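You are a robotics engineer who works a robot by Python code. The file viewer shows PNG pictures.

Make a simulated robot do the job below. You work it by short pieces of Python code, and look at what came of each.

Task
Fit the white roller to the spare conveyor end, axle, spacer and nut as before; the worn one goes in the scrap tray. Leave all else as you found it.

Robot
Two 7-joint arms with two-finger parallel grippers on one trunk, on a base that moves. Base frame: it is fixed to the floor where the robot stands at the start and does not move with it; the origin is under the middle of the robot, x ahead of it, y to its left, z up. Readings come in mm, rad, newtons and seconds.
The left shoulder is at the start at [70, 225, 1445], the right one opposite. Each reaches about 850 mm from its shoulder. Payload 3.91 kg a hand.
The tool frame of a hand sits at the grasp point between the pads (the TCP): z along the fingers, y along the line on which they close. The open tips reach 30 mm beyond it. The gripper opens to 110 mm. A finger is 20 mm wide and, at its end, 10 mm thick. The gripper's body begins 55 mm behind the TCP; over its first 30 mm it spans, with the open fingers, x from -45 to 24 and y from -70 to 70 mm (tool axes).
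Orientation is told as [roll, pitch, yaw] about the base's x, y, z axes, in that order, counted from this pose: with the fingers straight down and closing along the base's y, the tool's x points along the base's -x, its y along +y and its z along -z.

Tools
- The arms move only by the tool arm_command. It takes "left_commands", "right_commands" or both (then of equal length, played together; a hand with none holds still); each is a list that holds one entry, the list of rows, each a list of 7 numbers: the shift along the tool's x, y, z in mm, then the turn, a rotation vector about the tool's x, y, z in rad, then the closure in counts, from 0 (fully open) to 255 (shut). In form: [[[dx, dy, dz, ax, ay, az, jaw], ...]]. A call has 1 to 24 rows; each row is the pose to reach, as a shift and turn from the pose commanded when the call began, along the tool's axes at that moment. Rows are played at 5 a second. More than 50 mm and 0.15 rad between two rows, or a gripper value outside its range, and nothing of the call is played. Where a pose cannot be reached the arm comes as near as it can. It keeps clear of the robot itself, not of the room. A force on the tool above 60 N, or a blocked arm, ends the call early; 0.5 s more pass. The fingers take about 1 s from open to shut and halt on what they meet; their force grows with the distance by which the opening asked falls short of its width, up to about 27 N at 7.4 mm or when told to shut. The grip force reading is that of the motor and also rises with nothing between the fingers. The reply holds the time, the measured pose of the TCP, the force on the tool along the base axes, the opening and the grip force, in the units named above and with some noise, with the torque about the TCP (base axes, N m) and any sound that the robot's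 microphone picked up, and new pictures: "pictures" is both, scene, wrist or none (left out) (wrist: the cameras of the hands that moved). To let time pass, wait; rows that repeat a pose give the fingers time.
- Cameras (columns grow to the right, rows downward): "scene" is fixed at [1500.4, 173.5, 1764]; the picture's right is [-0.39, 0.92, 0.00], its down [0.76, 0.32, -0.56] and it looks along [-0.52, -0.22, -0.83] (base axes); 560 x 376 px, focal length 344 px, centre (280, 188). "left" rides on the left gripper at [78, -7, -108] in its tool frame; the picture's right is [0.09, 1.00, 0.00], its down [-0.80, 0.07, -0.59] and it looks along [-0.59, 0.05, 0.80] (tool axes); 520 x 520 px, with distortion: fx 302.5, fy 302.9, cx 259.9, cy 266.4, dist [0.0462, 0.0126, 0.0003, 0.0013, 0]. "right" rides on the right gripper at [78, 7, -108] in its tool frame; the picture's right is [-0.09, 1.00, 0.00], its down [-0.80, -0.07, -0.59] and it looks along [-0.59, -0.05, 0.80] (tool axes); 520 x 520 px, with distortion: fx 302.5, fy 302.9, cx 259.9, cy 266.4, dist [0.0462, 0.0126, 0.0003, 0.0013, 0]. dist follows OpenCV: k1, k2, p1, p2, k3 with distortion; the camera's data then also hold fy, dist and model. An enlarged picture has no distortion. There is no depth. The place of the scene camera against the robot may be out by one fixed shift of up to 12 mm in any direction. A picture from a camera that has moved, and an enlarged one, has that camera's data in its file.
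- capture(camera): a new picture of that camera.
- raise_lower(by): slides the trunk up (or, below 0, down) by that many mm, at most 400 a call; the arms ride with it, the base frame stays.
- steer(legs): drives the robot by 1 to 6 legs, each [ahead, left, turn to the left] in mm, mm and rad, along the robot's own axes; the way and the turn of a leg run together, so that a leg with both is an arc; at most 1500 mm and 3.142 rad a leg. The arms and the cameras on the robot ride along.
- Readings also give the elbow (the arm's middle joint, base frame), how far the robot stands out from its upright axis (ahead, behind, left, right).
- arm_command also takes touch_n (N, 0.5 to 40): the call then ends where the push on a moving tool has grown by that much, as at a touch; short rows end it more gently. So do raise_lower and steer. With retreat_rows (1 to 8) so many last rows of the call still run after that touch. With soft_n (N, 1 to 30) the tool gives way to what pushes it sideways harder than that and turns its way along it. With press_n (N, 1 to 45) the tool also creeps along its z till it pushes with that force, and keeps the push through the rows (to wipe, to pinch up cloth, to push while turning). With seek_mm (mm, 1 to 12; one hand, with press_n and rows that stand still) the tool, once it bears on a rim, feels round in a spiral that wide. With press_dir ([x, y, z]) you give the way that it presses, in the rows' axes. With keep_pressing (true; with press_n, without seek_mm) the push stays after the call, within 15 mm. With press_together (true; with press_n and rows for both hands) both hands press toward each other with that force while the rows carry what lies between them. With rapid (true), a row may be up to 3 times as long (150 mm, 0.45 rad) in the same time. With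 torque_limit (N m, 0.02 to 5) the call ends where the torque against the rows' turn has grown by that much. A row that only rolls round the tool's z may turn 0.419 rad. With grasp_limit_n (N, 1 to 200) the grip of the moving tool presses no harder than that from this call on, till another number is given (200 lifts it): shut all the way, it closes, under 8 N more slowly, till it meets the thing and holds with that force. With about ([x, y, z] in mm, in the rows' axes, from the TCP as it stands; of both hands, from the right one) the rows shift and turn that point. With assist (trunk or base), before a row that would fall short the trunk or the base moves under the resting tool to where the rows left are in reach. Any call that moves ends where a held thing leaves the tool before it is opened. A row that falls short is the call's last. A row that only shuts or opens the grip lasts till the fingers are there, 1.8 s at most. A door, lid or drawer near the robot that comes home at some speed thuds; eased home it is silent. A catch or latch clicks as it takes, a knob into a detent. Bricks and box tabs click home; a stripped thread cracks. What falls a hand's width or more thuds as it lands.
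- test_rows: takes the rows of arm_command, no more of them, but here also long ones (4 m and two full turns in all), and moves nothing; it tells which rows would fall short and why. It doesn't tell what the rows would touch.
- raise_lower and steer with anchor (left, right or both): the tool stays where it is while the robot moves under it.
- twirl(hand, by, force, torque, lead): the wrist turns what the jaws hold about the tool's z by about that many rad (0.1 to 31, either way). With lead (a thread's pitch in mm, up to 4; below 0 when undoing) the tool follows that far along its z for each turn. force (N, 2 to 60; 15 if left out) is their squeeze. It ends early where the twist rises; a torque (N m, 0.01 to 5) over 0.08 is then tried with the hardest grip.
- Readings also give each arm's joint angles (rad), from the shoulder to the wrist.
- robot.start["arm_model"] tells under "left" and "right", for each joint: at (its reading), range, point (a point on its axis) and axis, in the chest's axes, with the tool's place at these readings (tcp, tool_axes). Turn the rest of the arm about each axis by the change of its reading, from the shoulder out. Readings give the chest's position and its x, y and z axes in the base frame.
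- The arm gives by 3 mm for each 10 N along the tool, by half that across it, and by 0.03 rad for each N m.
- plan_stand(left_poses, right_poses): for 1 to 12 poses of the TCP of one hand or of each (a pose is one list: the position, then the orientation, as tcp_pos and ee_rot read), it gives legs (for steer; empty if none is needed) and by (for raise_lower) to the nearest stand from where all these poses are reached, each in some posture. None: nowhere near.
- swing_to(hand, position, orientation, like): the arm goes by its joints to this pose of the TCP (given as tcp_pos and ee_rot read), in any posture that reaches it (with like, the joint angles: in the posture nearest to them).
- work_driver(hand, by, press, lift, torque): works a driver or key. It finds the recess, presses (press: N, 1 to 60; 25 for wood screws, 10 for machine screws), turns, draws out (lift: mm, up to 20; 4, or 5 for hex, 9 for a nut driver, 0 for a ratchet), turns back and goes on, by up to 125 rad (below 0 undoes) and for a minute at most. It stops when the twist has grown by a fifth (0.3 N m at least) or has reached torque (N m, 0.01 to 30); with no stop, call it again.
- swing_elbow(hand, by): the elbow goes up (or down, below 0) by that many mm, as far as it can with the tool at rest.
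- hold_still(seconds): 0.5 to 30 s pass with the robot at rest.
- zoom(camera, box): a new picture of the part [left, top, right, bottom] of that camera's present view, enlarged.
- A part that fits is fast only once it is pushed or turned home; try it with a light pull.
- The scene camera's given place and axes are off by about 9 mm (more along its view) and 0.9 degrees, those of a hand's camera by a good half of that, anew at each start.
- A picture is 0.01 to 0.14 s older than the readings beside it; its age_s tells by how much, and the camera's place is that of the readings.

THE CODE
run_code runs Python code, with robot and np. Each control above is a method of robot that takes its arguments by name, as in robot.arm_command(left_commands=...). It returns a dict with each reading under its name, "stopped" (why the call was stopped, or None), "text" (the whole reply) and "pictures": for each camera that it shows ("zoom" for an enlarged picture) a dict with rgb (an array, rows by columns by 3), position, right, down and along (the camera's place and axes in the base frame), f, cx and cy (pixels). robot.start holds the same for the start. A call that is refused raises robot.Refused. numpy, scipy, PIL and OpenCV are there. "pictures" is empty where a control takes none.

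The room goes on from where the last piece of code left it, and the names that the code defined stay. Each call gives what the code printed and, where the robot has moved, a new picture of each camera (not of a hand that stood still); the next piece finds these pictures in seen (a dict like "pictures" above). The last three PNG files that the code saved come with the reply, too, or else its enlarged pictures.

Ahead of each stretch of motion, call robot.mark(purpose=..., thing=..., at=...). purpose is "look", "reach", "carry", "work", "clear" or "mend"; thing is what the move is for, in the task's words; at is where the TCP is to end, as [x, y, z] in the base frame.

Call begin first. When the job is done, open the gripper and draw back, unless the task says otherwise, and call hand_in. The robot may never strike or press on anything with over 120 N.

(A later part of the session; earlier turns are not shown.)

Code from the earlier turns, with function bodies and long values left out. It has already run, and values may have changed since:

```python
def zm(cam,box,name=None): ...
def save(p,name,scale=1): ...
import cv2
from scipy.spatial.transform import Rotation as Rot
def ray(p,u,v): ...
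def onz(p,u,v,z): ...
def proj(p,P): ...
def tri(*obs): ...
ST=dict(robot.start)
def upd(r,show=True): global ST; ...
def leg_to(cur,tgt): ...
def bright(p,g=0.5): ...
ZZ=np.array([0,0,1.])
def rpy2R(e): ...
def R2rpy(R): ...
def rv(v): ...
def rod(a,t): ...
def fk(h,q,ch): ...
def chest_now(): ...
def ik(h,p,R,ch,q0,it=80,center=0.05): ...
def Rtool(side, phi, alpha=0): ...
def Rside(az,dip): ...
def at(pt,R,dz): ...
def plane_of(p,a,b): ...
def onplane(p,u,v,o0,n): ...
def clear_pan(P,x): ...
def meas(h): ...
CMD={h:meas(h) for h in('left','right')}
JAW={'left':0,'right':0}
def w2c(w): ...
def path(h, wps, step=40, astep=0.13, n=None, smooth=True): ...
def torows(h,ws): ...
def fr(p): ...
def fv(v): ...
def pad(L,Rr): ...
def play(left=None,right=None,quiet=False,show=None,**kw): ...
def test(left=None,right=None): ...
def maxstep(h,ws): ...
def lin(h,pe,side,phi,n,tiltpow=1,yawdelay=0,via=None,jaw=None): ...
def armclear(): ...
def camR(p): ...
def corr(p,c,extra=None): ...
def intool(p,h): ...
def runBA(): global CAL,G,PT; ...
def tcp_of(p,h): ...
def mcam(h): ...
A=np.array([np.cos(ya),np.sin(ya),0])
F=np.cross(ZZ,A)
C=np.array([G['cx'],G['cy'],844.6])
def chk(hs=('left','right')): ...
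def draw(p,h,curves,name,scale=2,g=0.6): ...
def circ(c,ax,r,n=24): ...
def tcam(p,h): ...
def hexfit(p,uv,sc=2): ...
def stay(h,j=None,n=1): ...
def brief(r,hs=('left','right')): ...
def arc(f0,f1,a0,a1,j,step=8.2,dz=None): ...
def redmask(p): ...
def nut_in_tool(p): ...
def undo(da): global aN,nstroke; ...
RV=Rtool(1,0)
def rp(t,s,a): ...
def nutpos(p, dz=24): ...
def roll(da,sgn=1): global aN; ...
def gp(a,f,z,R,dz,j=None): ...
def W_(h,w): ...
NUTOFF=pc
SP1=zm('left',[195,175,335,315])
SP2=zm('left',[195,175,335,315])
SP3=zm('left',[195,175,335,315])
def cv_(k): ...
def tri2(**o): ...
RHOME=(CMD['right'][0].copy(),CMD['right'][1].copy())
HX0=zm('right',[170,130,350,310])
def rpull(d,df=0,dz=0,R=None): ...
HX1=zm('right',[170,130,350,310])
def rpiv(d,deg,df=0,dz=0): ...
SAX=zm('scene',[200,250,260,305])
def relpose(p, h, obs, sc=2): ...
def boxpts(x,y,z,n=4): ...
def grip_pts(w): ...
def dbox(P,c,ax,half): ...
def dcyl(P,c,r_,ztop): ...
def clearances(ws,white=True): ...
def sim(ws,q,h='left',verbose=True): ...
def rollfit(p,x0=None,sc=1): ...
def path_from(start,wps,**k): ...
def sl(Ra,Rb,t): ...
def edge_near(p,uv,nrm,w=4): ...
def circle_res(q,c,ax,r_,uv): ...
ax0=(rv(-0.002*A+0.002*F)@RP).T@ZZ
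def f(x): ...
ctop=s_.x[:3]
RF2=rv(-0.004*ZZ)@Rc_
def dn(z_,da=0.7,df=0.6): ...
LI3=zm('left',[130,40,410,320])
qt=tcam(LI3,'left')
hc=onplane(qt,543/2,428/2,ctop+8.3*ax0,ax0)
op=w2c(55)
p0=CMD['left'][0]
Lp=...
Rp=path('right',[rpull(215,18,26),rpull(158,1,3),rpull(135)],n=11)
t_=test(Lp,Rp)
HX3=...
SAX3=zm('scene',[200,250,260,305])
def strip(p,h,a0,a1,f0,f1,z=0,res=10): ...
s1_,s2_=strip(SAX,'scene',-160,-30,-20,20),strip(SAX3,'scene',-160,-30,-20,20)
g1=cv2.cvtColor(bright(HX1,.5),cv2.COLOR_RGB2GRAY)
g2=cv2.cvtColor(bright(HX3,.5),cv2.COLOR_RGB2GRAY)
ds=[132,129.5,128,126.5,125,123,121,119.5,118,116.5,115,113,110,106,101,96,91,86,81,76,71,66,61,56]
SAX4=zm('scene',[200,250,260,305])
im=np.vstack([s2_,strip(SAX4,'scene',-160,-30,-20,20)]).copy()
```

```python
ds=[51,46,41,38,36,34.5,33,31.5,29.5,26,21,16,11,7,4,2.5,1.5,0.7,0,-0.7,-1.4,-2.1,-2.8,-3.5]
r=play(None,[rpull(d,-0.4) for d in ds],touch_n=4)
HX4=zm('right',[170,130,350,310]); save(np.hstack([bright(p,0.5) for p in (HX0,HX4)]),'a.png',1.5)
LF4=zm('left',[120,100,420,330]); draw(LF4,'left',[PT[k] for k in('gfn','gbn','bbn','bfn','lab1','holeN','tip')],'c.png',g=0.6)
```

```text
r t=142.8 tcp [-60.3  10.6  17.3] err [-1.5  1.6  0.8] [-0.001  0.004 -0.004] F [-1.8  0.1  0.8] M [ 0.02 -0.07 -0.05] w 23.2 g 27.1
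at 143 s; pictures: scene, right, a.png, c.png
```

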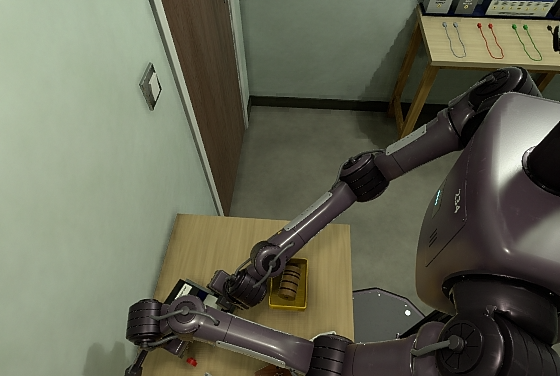

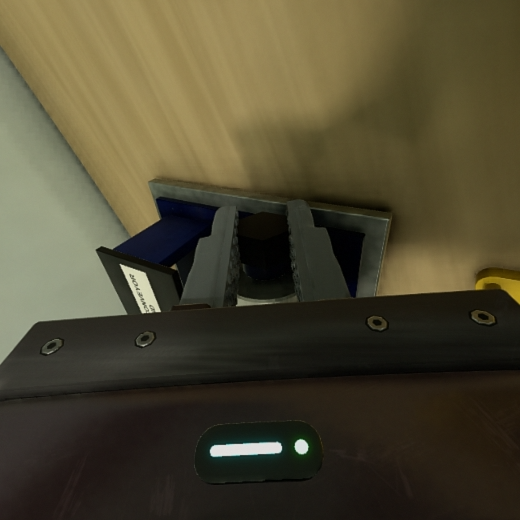

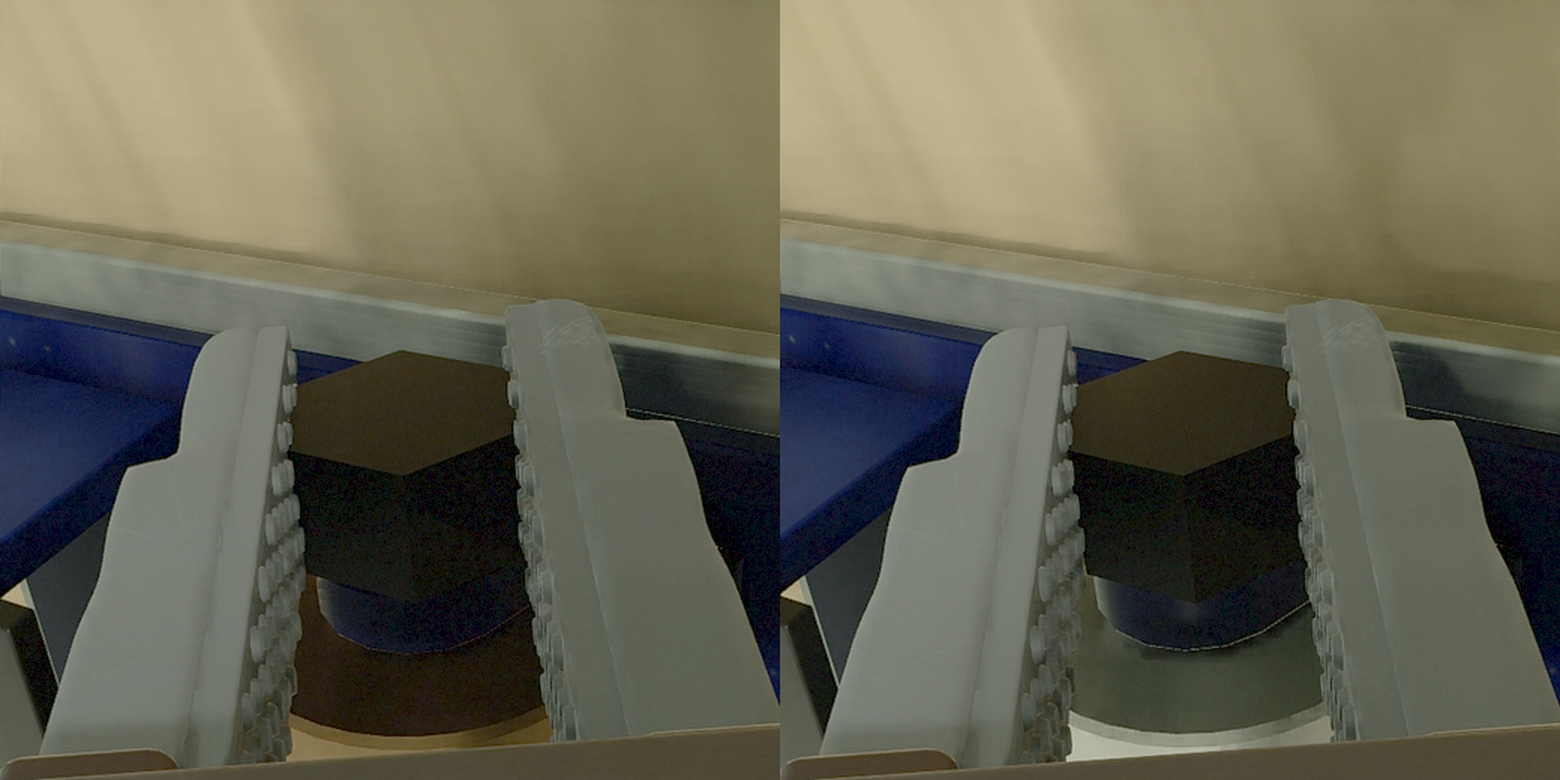

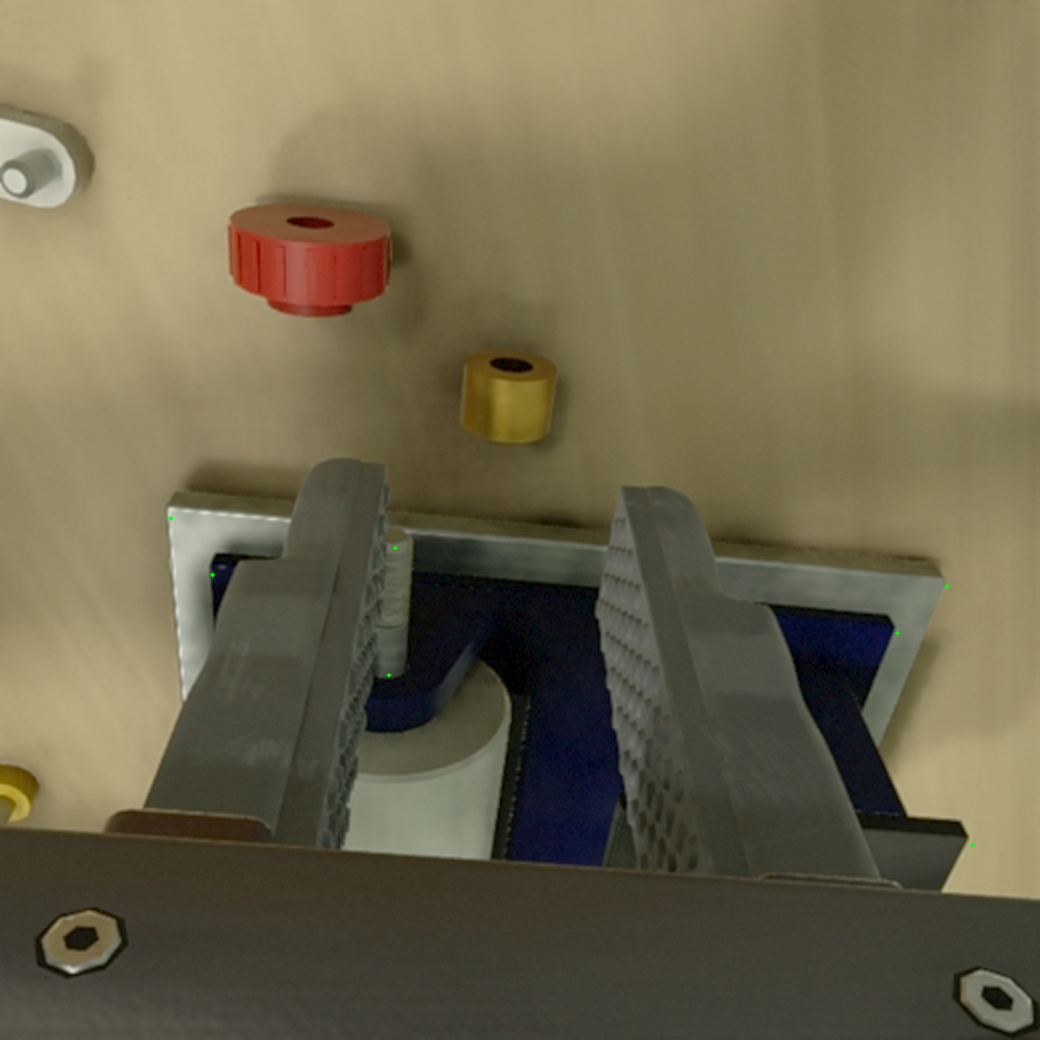

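```python
pL,RL,q4=relpose(LF4,'left',dict(gfn=(168,507),gbn=(944,578),bbn=(893,623),bfn=(212,564),lab1=(967,835)))
print('cmd',fr(CMD['left'][0]),'meas',fr(meas('left')[0]),fv(Rot.from_matrix(RL@CMD['left'][1].T).as_rotvec()))
for zt in(-45.5,-44):
    print(zt,'spacer face',fr(onz(q4,511/2,365/2,C[2]+zt+8.3)),'nut face',fr(onz(q4,310/2,222/2,C[2]+zt+13)))
print('tip',fr(onz(q4,399/2,534/2,C[2]+0.3)))
print('spacer in tool before',onplane(tcam(SP3,'left'),508/2,378/2,[0,0,24],ZZ),'nut',onplane(tcam(NUTOFF,'left'),511/2,389/2,[0,0,19.3],ZZ))
SPF=fr(onz(q4,511/2,365/2,C[2]-44.7+8.3)); NTF=fr(onz(q4,310/2,222/2,C[2]-44.7+13))
CMD['left']=(pL,CMD['left'][1]); op=w2c(27)
Lp=[gp(SPF[0]-0.5,SPF[1],z_,RV,23.5,op) for z_ in(32,14,-6,-22,-32,-35.7)]
robot.mark(purpose='reach',thing='spacer',at=[float(x) for x in Lp[-1][0]])
r=play(Lp)
SP4=zm('left',[195,175,335,315]); save(np.hstack([bright(p,0.6) for p in (SP3,SP4)]),'a.png',1.5)
```

```text
tcp rel. frame [ 97.93 -16.55  66.24] reading [ 99.11 -16.    64.61] rot [0.001 0.002 0.003] res 1.0
cmd [ 96.  -17.   65.5] meas [ 97.591 -15.784  66.6  ] [0.003 0.004 0.002]
-45.5 spacer face [ 97.075 -19.286 -37.2  ] nut face [120.54   19.116 -32.5  ]
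-44 spacer face [ 97.594 -19.211 -35.7  ] nut face [120.896  18.905 -31.   ]
tip [78.073 -1.099  0.3  ]
spacer in tool before [ 0.942  0.126 24.   ] nut [ 2.773  0.096 19.3  ]
l t=144.5 tcp [ 96.1 -19.7 -12.3] err [-0.8 -0.4 -0.1] [ 0.002  0.003 -0.001] F [-0.2 -0.2 -0.4] M [ 0.03  0.03 -0.01] w 26.6 g 0.1
at 144 s; pictures: scene, left, a.png
```

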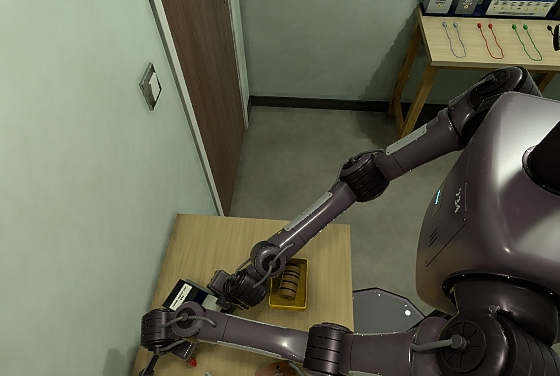

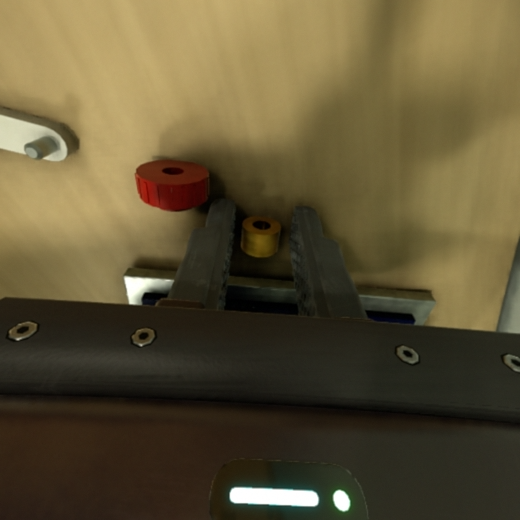

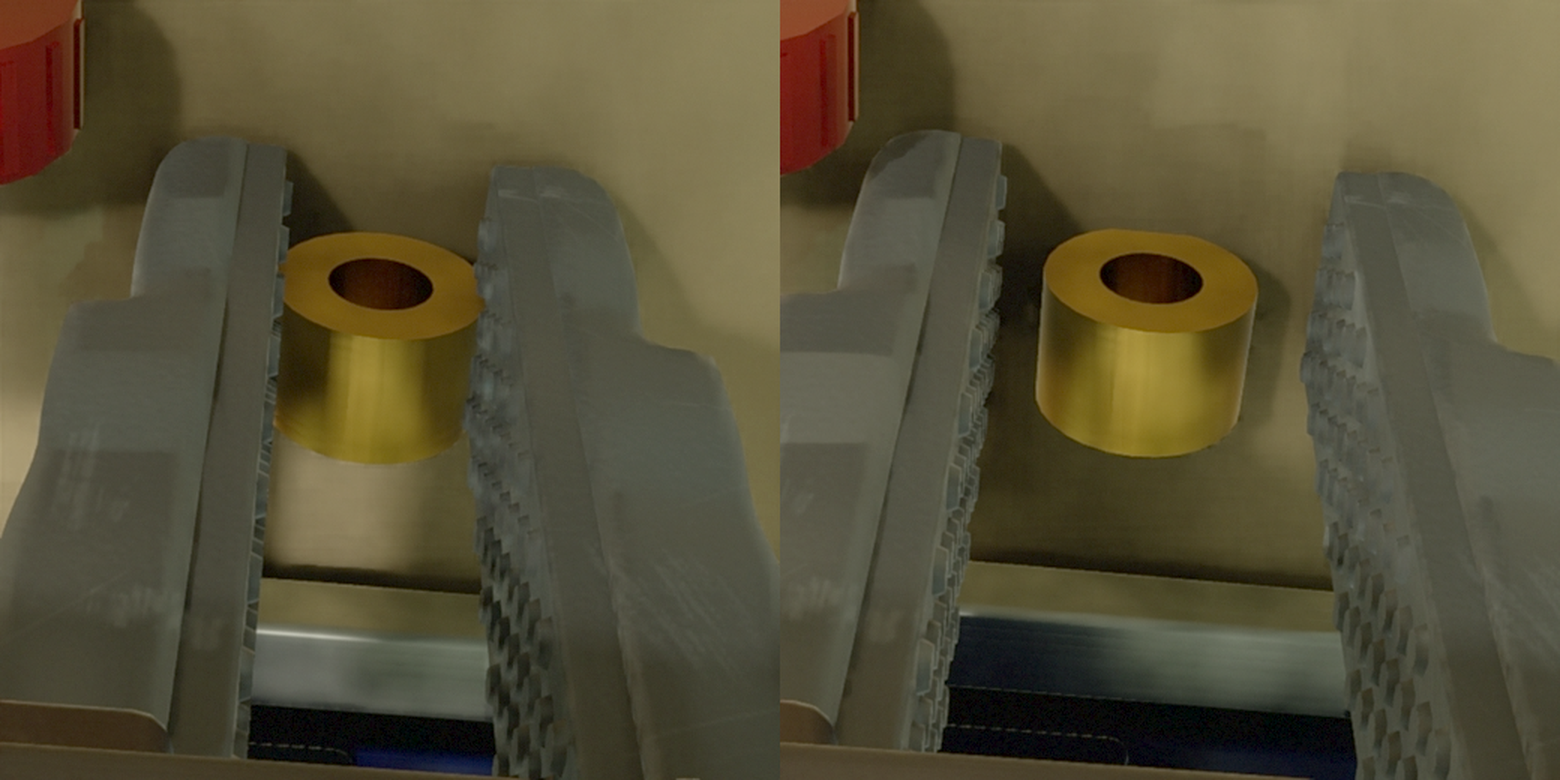

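```python
w=gp(SPF[0]-0.5,SPF[1]+0.8,-36.3,RV,23.5,JAW['left'])
r=play([w,(w[0],w[1],255)])
SP5=zm('left',[195,175,335,315])
robot.mark(purpose='carry',thing='spacer',at=[float(x) for x in gp(62,-0.5,0,RV,23.5)[0]])
r=play([W_('left',gp(*q,RV,23.5)) for q in[(97,-18.3,-30),(97,-15,-19),(97,-8,-8),(97,-2.5,-2),(97,-0.6,0.2)]])
SP6=zm('left',[195,175,335,315]); SP6w=zm('left',[160,120,460,330]); save(np.hstack([bright(p,0.6) for p in (SP2,SP5)]),'a.png',1.5); save(bright(SP6,0.55),'b.png',2)
draw(SP6w,'left',[PT[k] for k in('gfn','gbn','bbn','bfn','lab1','holeN','tip')],'c.png',g=0.6)
```

```text
l t=145.9 tcp [ 94.6 -19.  -12.9] err [-2.2 -0.6 -0.1] [ 0.004  0.006 -0.001] F [ 1.1 -0.8 -0.2] M [ 0.   -0.02 -0.03] w 15.9 g 27.2
l t=147.3 tcp [95.1 -1.2 24.2] err [-1.9 -0.6  0.5] [ 0.004  0.006 -0.001] F [-1.2 -0.4 -0.4] M [-0.02  0.03 -0.02] w 15.9 g 27.0
at 147 s; pictures: scene, left, a.png, b.png, c.png
```

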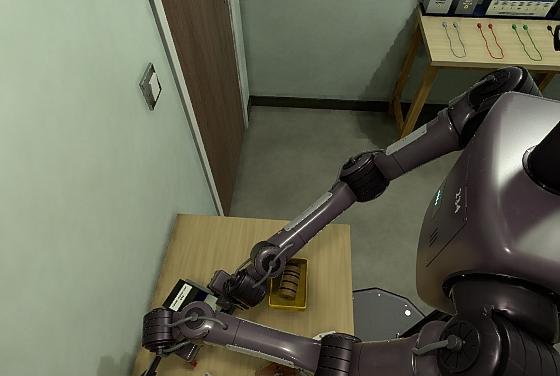

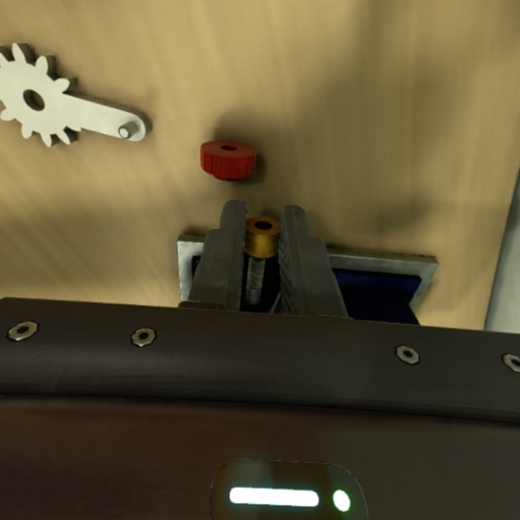

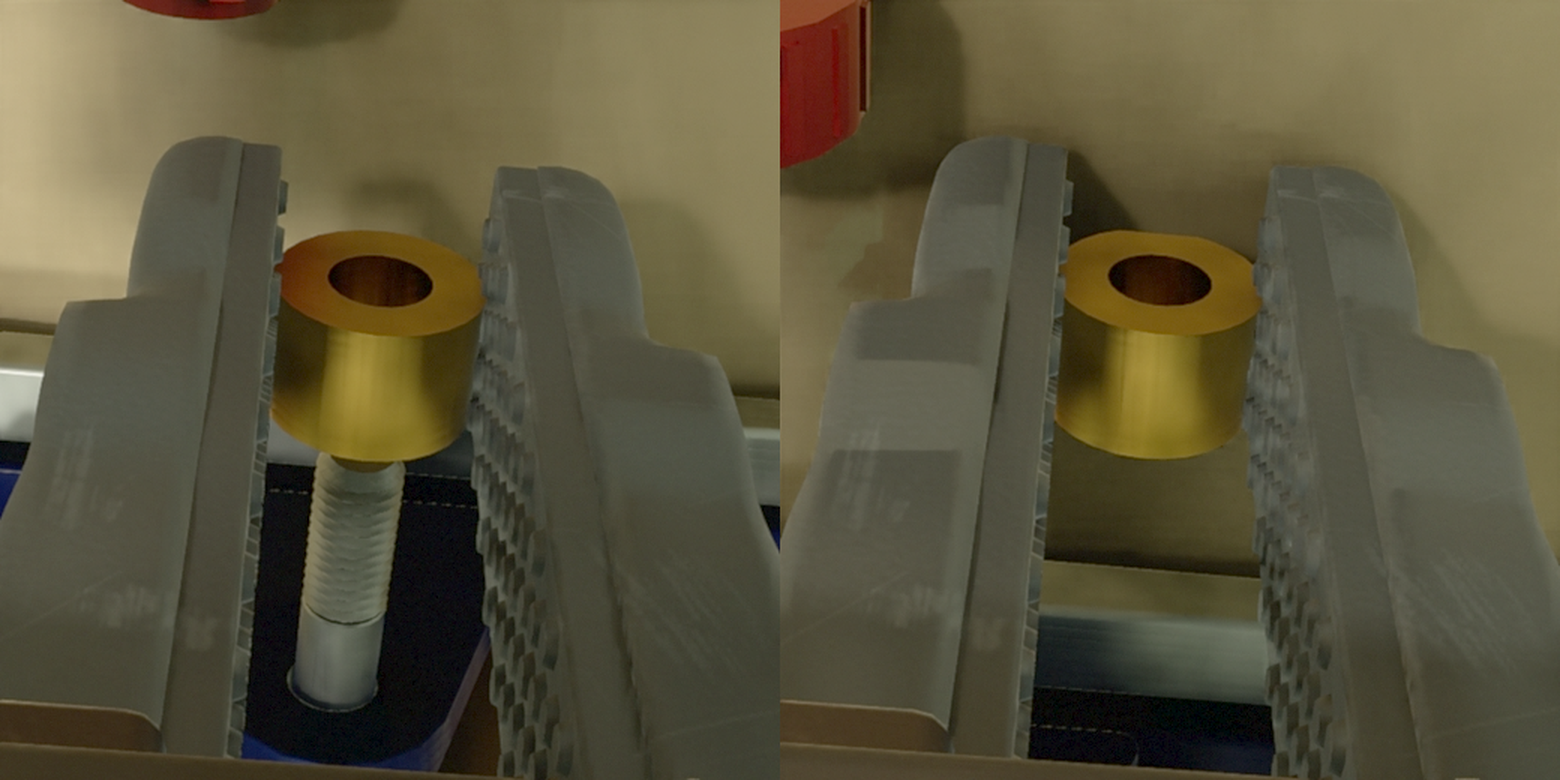

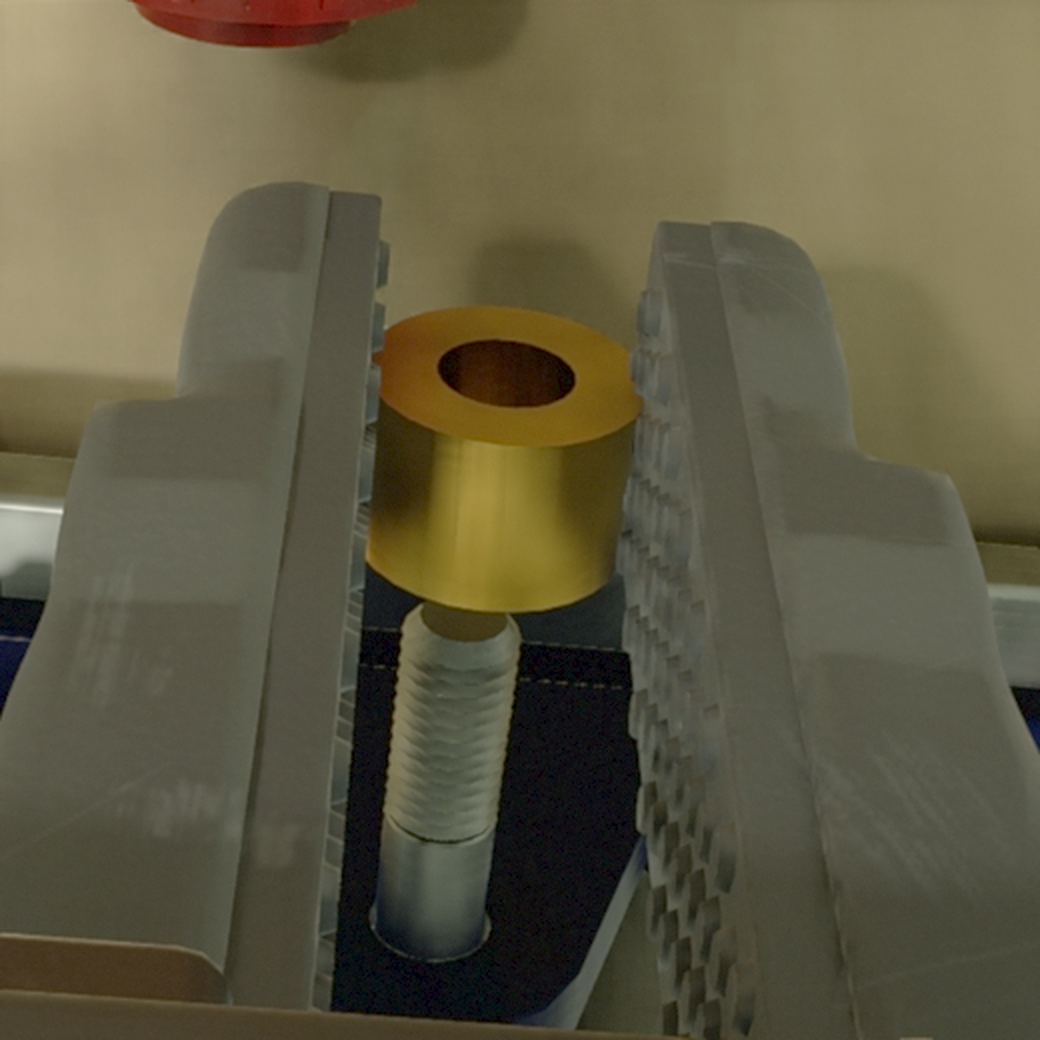

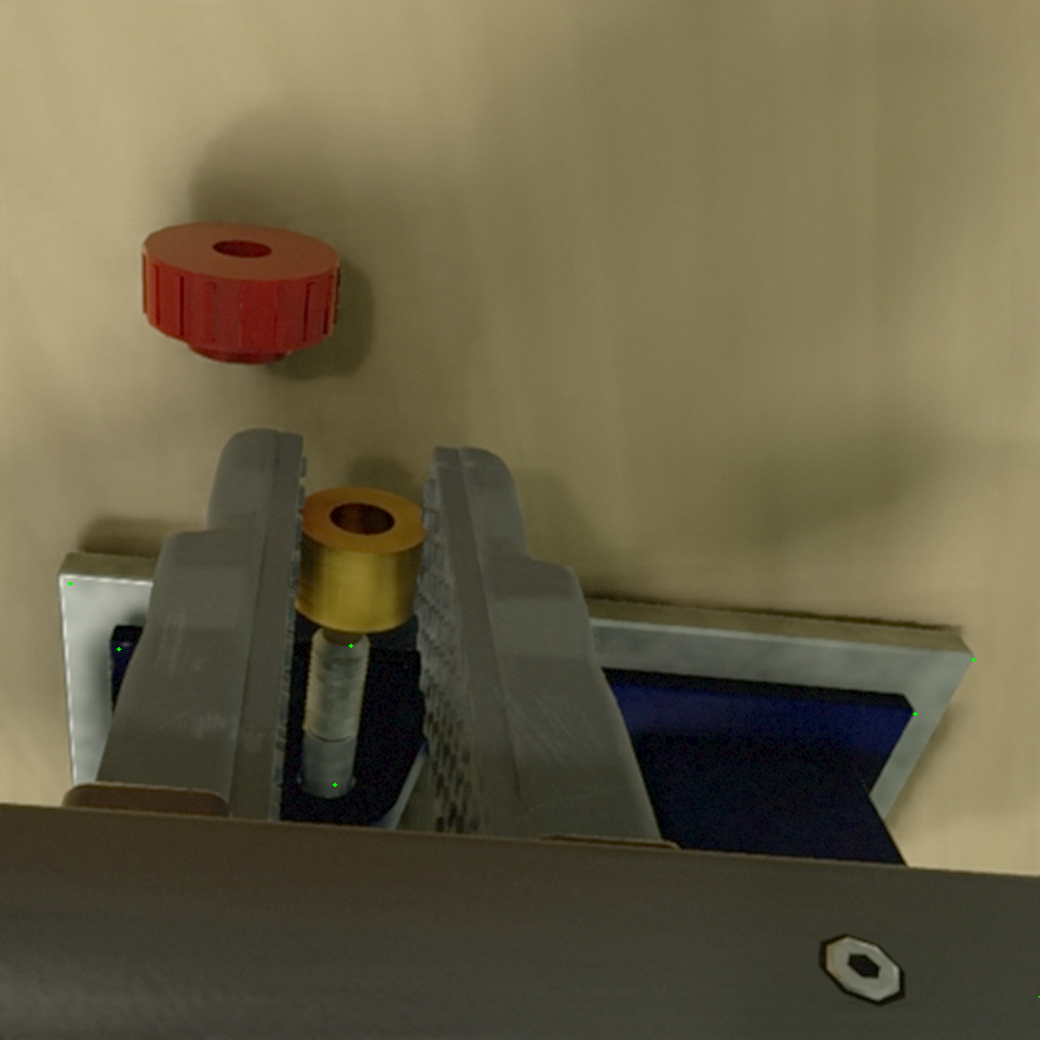

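```python
pL,RL,q6=relpose(SP6w,'left',dict(gfn=(61,574),gbn=(973,654),bbn=(914,710),bfn=(110,642),holeN=(328,782)))
qt=tcam(SP6,'left'); print('spacer',onplane(qt,507/2,373/2,[0,0,24.2],ZZ),'tip',onplane(qt,464/2,618/2,[0,0,24.2],ZZ),'root',onplane(qt,431/2,925/2,[0,0,24.2],ZZ),'before',onplane(qt,477/2,605/2,[0,0,24.2],ZZ))
print(fv(Rot.from_matrix(RL@RV.T).as_rotvec()))
dzc=float(np.clip(24.3-fr(pL)[2],-0.6,0.6))*0.6
fS,zS=0.2,0.2+dzc; print(zS)
r=play([W_('left',gp(a,fS,zS,RV,23.5)) for a in(95,93,91.5,90.3,89,87.5,85.5,82,78,74,70,67,65.5,64.5,63.7,63,62.3,61.6)],touch_n=3,show=('left','right'))
SP7=zm('left',[195,175,335,315]); save(np.hstack([bright(p,0.6) for p in (SP1,SP7)]),'a.png',1.5)
```

```text
tcp rel. frame [95.49 -0.58 23.29] reading [97.45  0.33 24.6 ] rot [-0.002  0.003  0.005] res 1.63
spacer [ 1.183  0.039 24.2  ] tip [-17.89   -0.957  24.2  ] root [-46.331  -0.876  24.2  ] before [-16.731  -0.175  24.2  ]
[0.002 0.008 0.004]
0.56
l t=149.0 tcp [89.6 -1.2 23.9] err [0. 0. 0.] [0. 0. 0.] F [ 0.  -0.1  0.5] M [ 0.01 -0.03  0.01] w 15.9 g 27.8
r t=149.0 tcp [-60.3  10.5  17.3] err [-1.5  1.5  0.8] [-0.001  0.003 -0.002] F [-1.6  0.7 -0.2] M [-0.02 -0.01 -0.09] w 23.2 g 26.8
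   !! stopped in row 6 (left hand): the force on the tool changed by as much as was asked; the commanded pose now lies on the row's line, as far along as the tool got {'stopped in row 6 (left hand)': "the force on the tool changed by as much as was asked; the commanded pose now lies on the row's line, as far along as the tool got"}
at 149 s; pictures: scene, left, a.png
```

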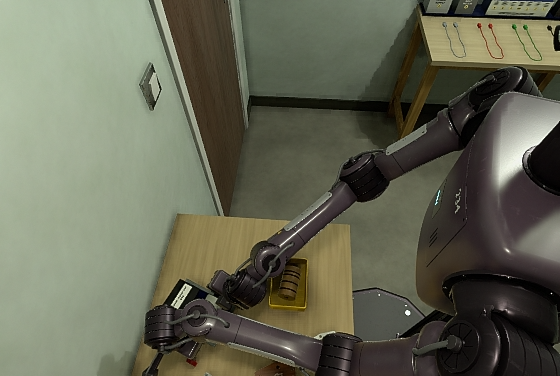

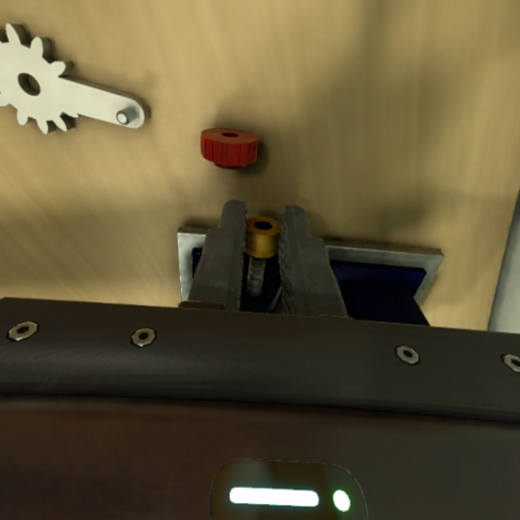

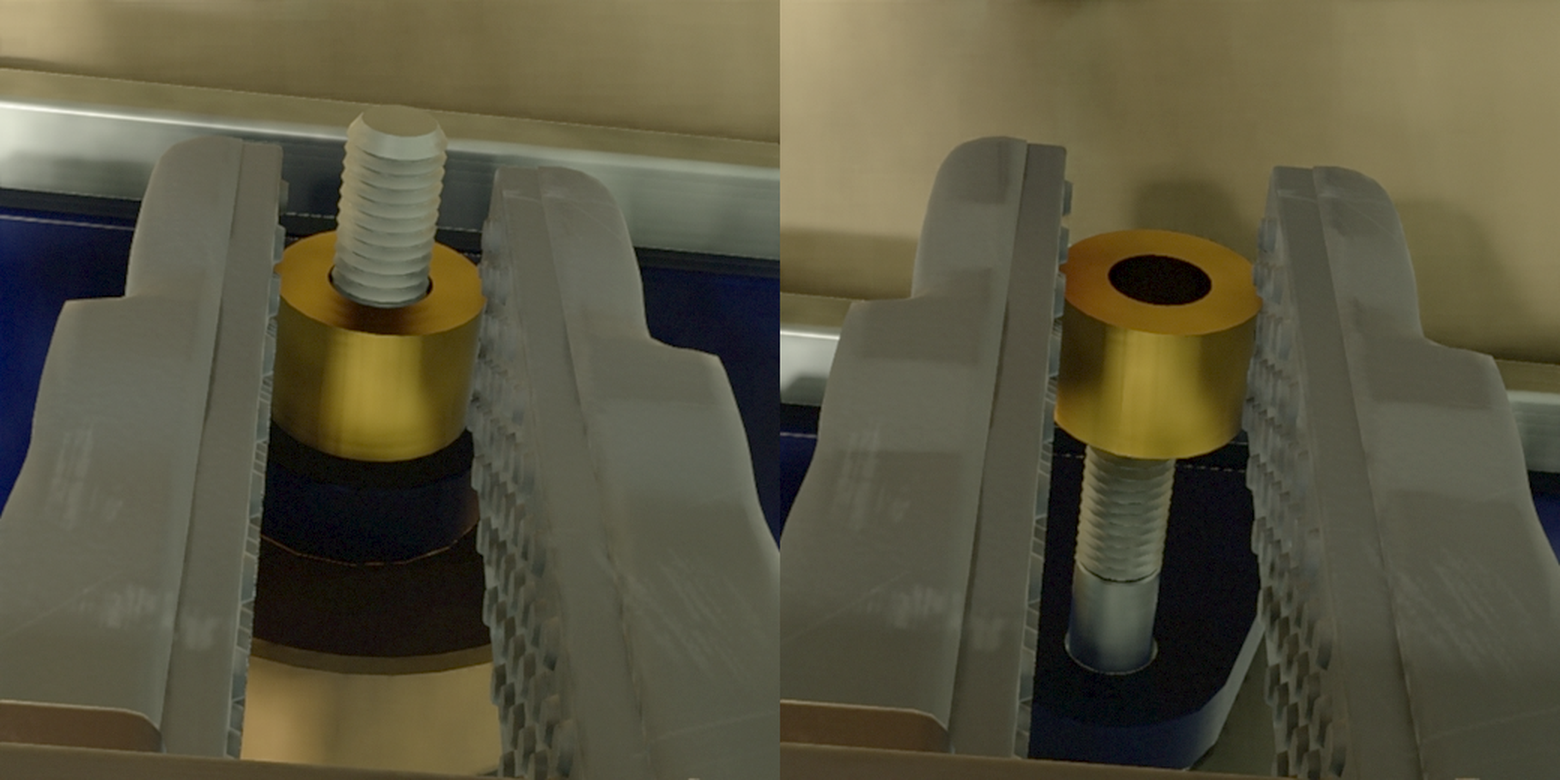

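```python
qt=tcam(SP7,'left'); print(onplane(qt,350/1.5,460/1.5,[0,0,24.2],ZZ),onplane(qt,331/1.5,648/1.5,[0,0,24.2],ZZ))
def rel(h,da=0,df=0,dz=0,j=None,R=None): return (CMD[h][0]+da*A+df*F+dz*ZZ,CMD[h][1] if R is None else R,JAW[h] if j is None else j)
r=play([rel('left',0.5,0.8),rel('left',0.5,1.4)])
SP8=zm('left',[195,175,335,315]); SP8w=zm('left',[160,120,460,330])
draw(tcam(SP8,'left'),None,[np.array([[x,y,24.2] for x in np.arange(-42,-12,3) for y in(-4,0.05,4.1)])],'a.png',g=0.55); save(bright(SP8w,0.55),'b.png',2)
```

```text
[-17.486  -0.811  24.2  ] [-40.168  -0.615  24.2  ]
l t=149.6 tcp [89.2  0.4 24.2] err [-0.9  0.2  0.3] [-0.002  0.     0.   ] F [ 0.  -0.4 -0.4] M [0.02 0.04 0.03] w 15.9 g 27.3
at 150 s; pictures: scene, a.png, b.png
```

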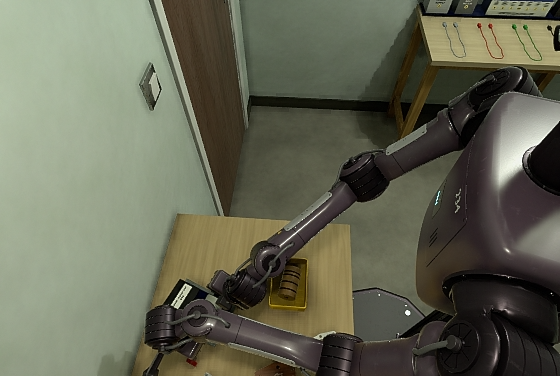

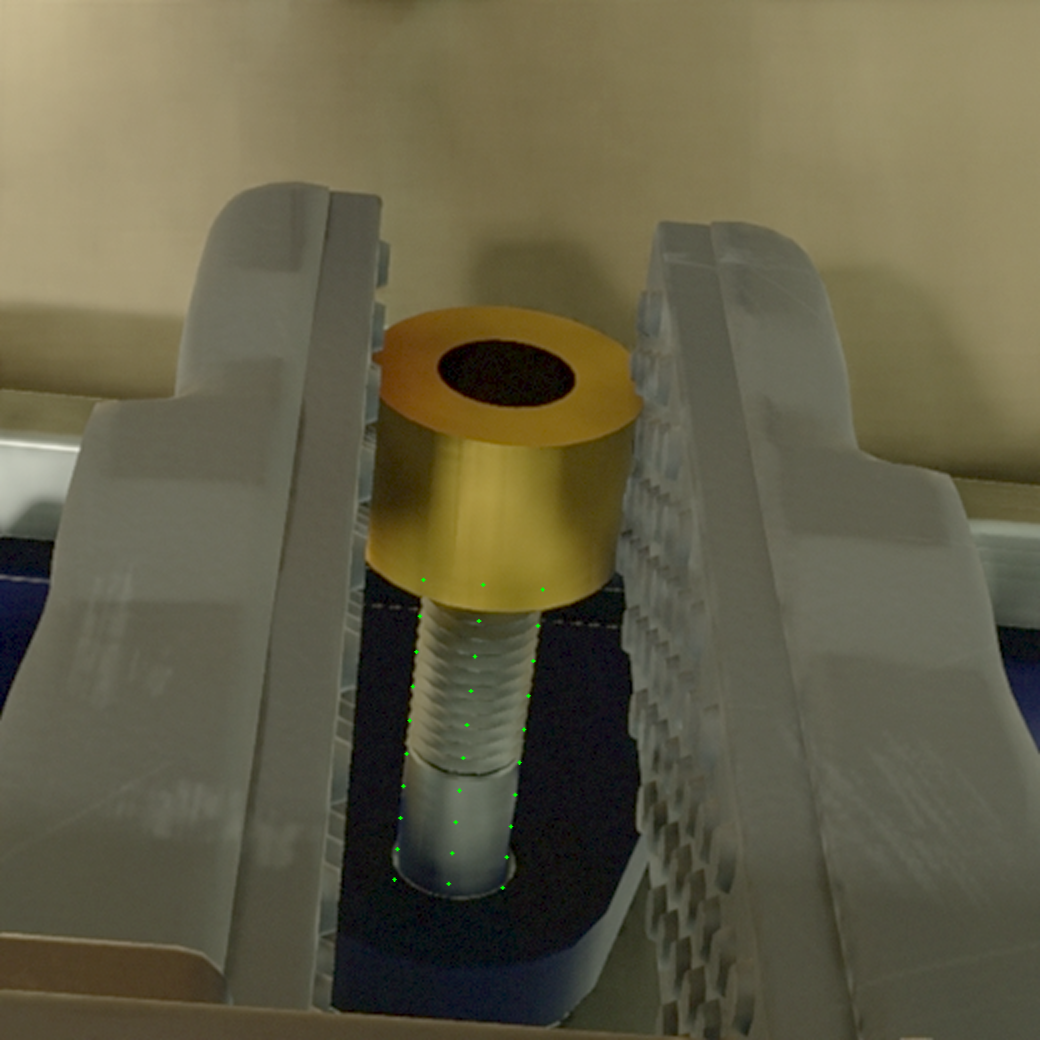

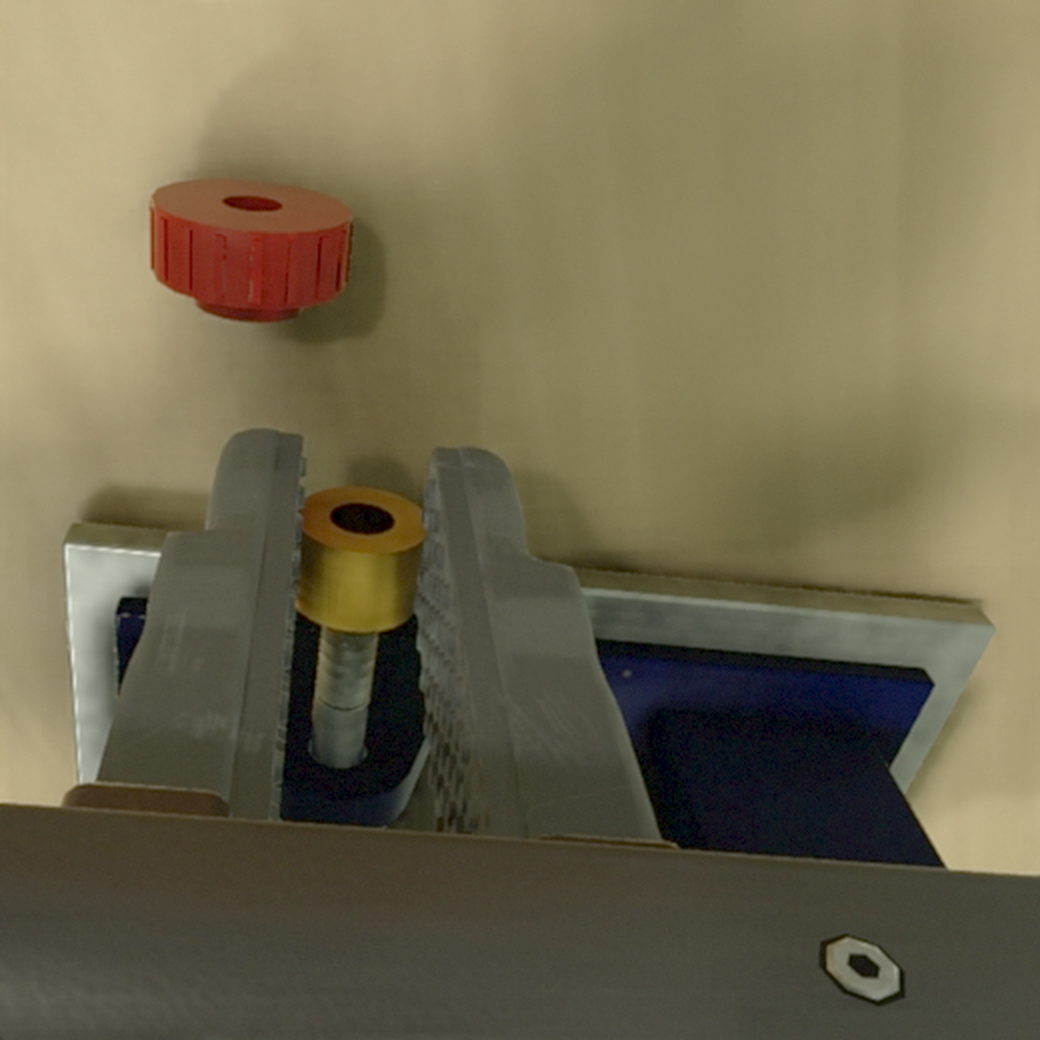

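```python
pL,RL,q6=relpose(SP8w,'left',dict(gfn=(65,544),gbn=(994,627),bbn=(932,685),bfn=(116,613),holeN=(339,751)))
print('spacer inner end',fr(pL+RL@np.array([-11,0.05,24.2])))
r=play([rel('left',-d,0,0.3) for d in(1,2,3,4.2,6,9,13,17,21,24,26,27,27.8,28.6,29.4,30.2)],touch_n=4,show=('left','right'))
SP9=zm('left',[195,175,335,315]); save(np.hstack([bright(p,0.6) for p in (SP1,SP9)]),'a.png',1.5)
```

```text
tcp rel. frame [89.24  0.62 23.53] reading [90.03  0.94 23.66] rot [-0.001  0.002  0.005] res 0.99
spacer inner end [78.048  0.564 -0.576]
l t=152.0 tcp [72.6  1.5 24.5] err [0. 0. 0.] [0. 0. 0.] F [-0.7 -0.2  0.1] M [ 0.02  0.01 -0.01] w 15.9 g 26.8
r t=152.0 tcp [-60.3  10.4  17.3] err [-1.5  1.4  0.8] [-0.001  0.003 -0.002] F [-1.6  1.1  0.4] M [ 0.01 -0.01 -0.04] w 23.2 g 26.8
   !! stopped in row 10 (left hand): the force on the tool changed by as much as was asked; the commanded pose now lies on the row's line, as far along as the tool got {'stopped in row 10 (left hand)': "the force on the tool changed by as much as was asked; the commanded pose now lies on the row's line, as far along as the tool got"}
at 152 s; pictures: scene, left, a.png
```

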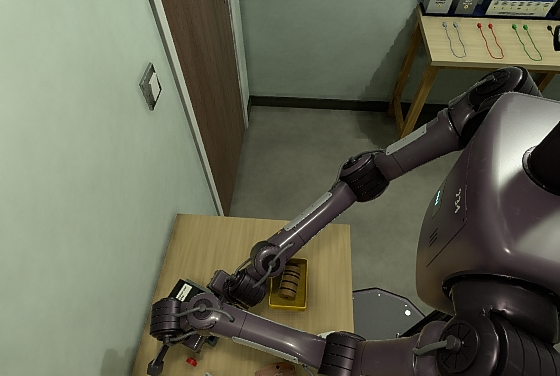

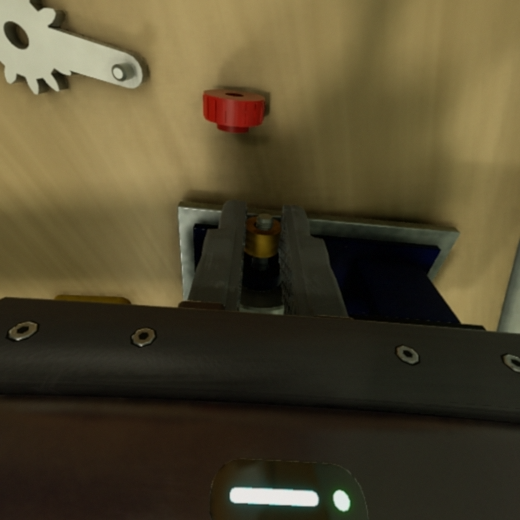

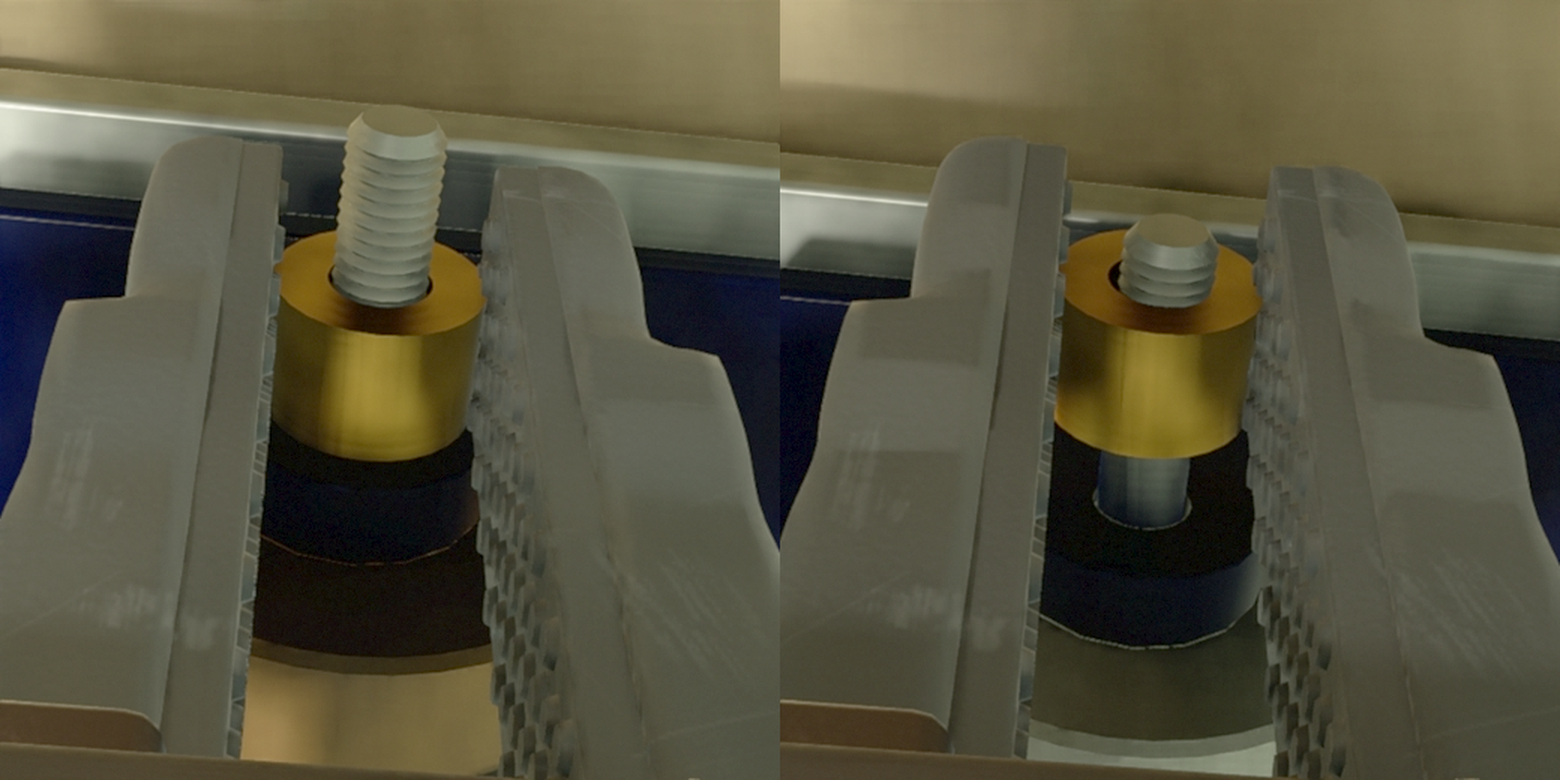

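```python
r=play([rel('left',0.6,-0.5),rel('left',0.6,-1.0)]+[rel('left',-d,-1.0,-0.1) for d in(0.5,1.7,3.2,5,7,8.7,9.8,10.7,11.5,12.3,13.1,13.9)],touch_n=4,show=('left','right'))
SP10=zm('left',[195,175,335,315]); save(np.hstack([bright(p,0.6) for p in (SP1,SP10)]),'a.png',1.5)
```

```text
l t=153.8 tcp [72.8 -0.6 25.4] err [0. 0. 0.] [0. 0. 0.] F [1.1 0.4 1.1] M [ 0.03 -0.06 -0.01] w 15.9 g 27.0
r t=153.8 tcp [-60.4  10.3  17.4] err [-1.6  1.2  0.9] [-0.001  0.005 -0.002] F [-0.7 -1.2 -0.3] M [-0.04  0.03 -0.1 ] w 23.2 g 27.1
   !! stopped in row 6 (left hand): the force on the tool changed by as much as was asked; the commanded pose now lies on the row's line, as far along as the tool got {'stopped in row 6 (left hand)': "the force on the tool changed by as much as was asked; the commanded pose now lies on the row's line, as far along as the tool got"}
at 154 s; pictures: scene, a.png
```

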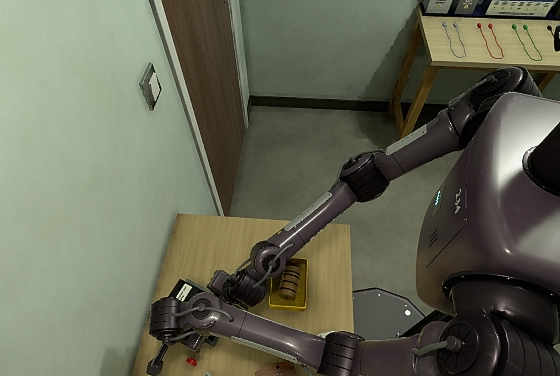

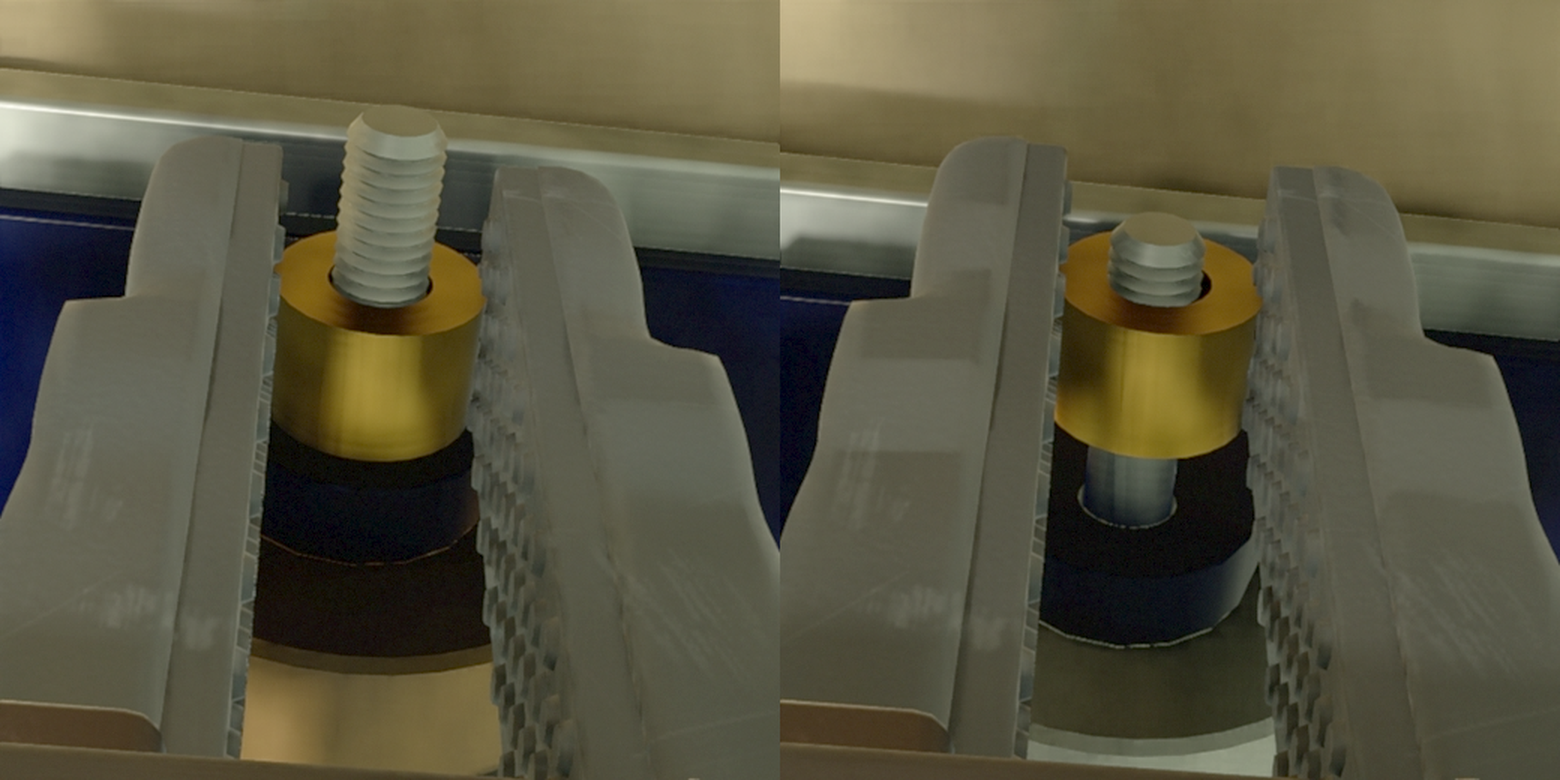

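```python
SP11=zm('left',[222,205,302,285]); SP11w=zm('left',[160,120,480,330]); save(bright(SP11,0.55),'a.png',2); save(bright(SP11w,0.55),'b.png',2)
save(bright(SP1,0.55)[50:400,85:435],'c.png',3)
```

```text
at 154 s; pictures: a.png, b.png, c.png
```

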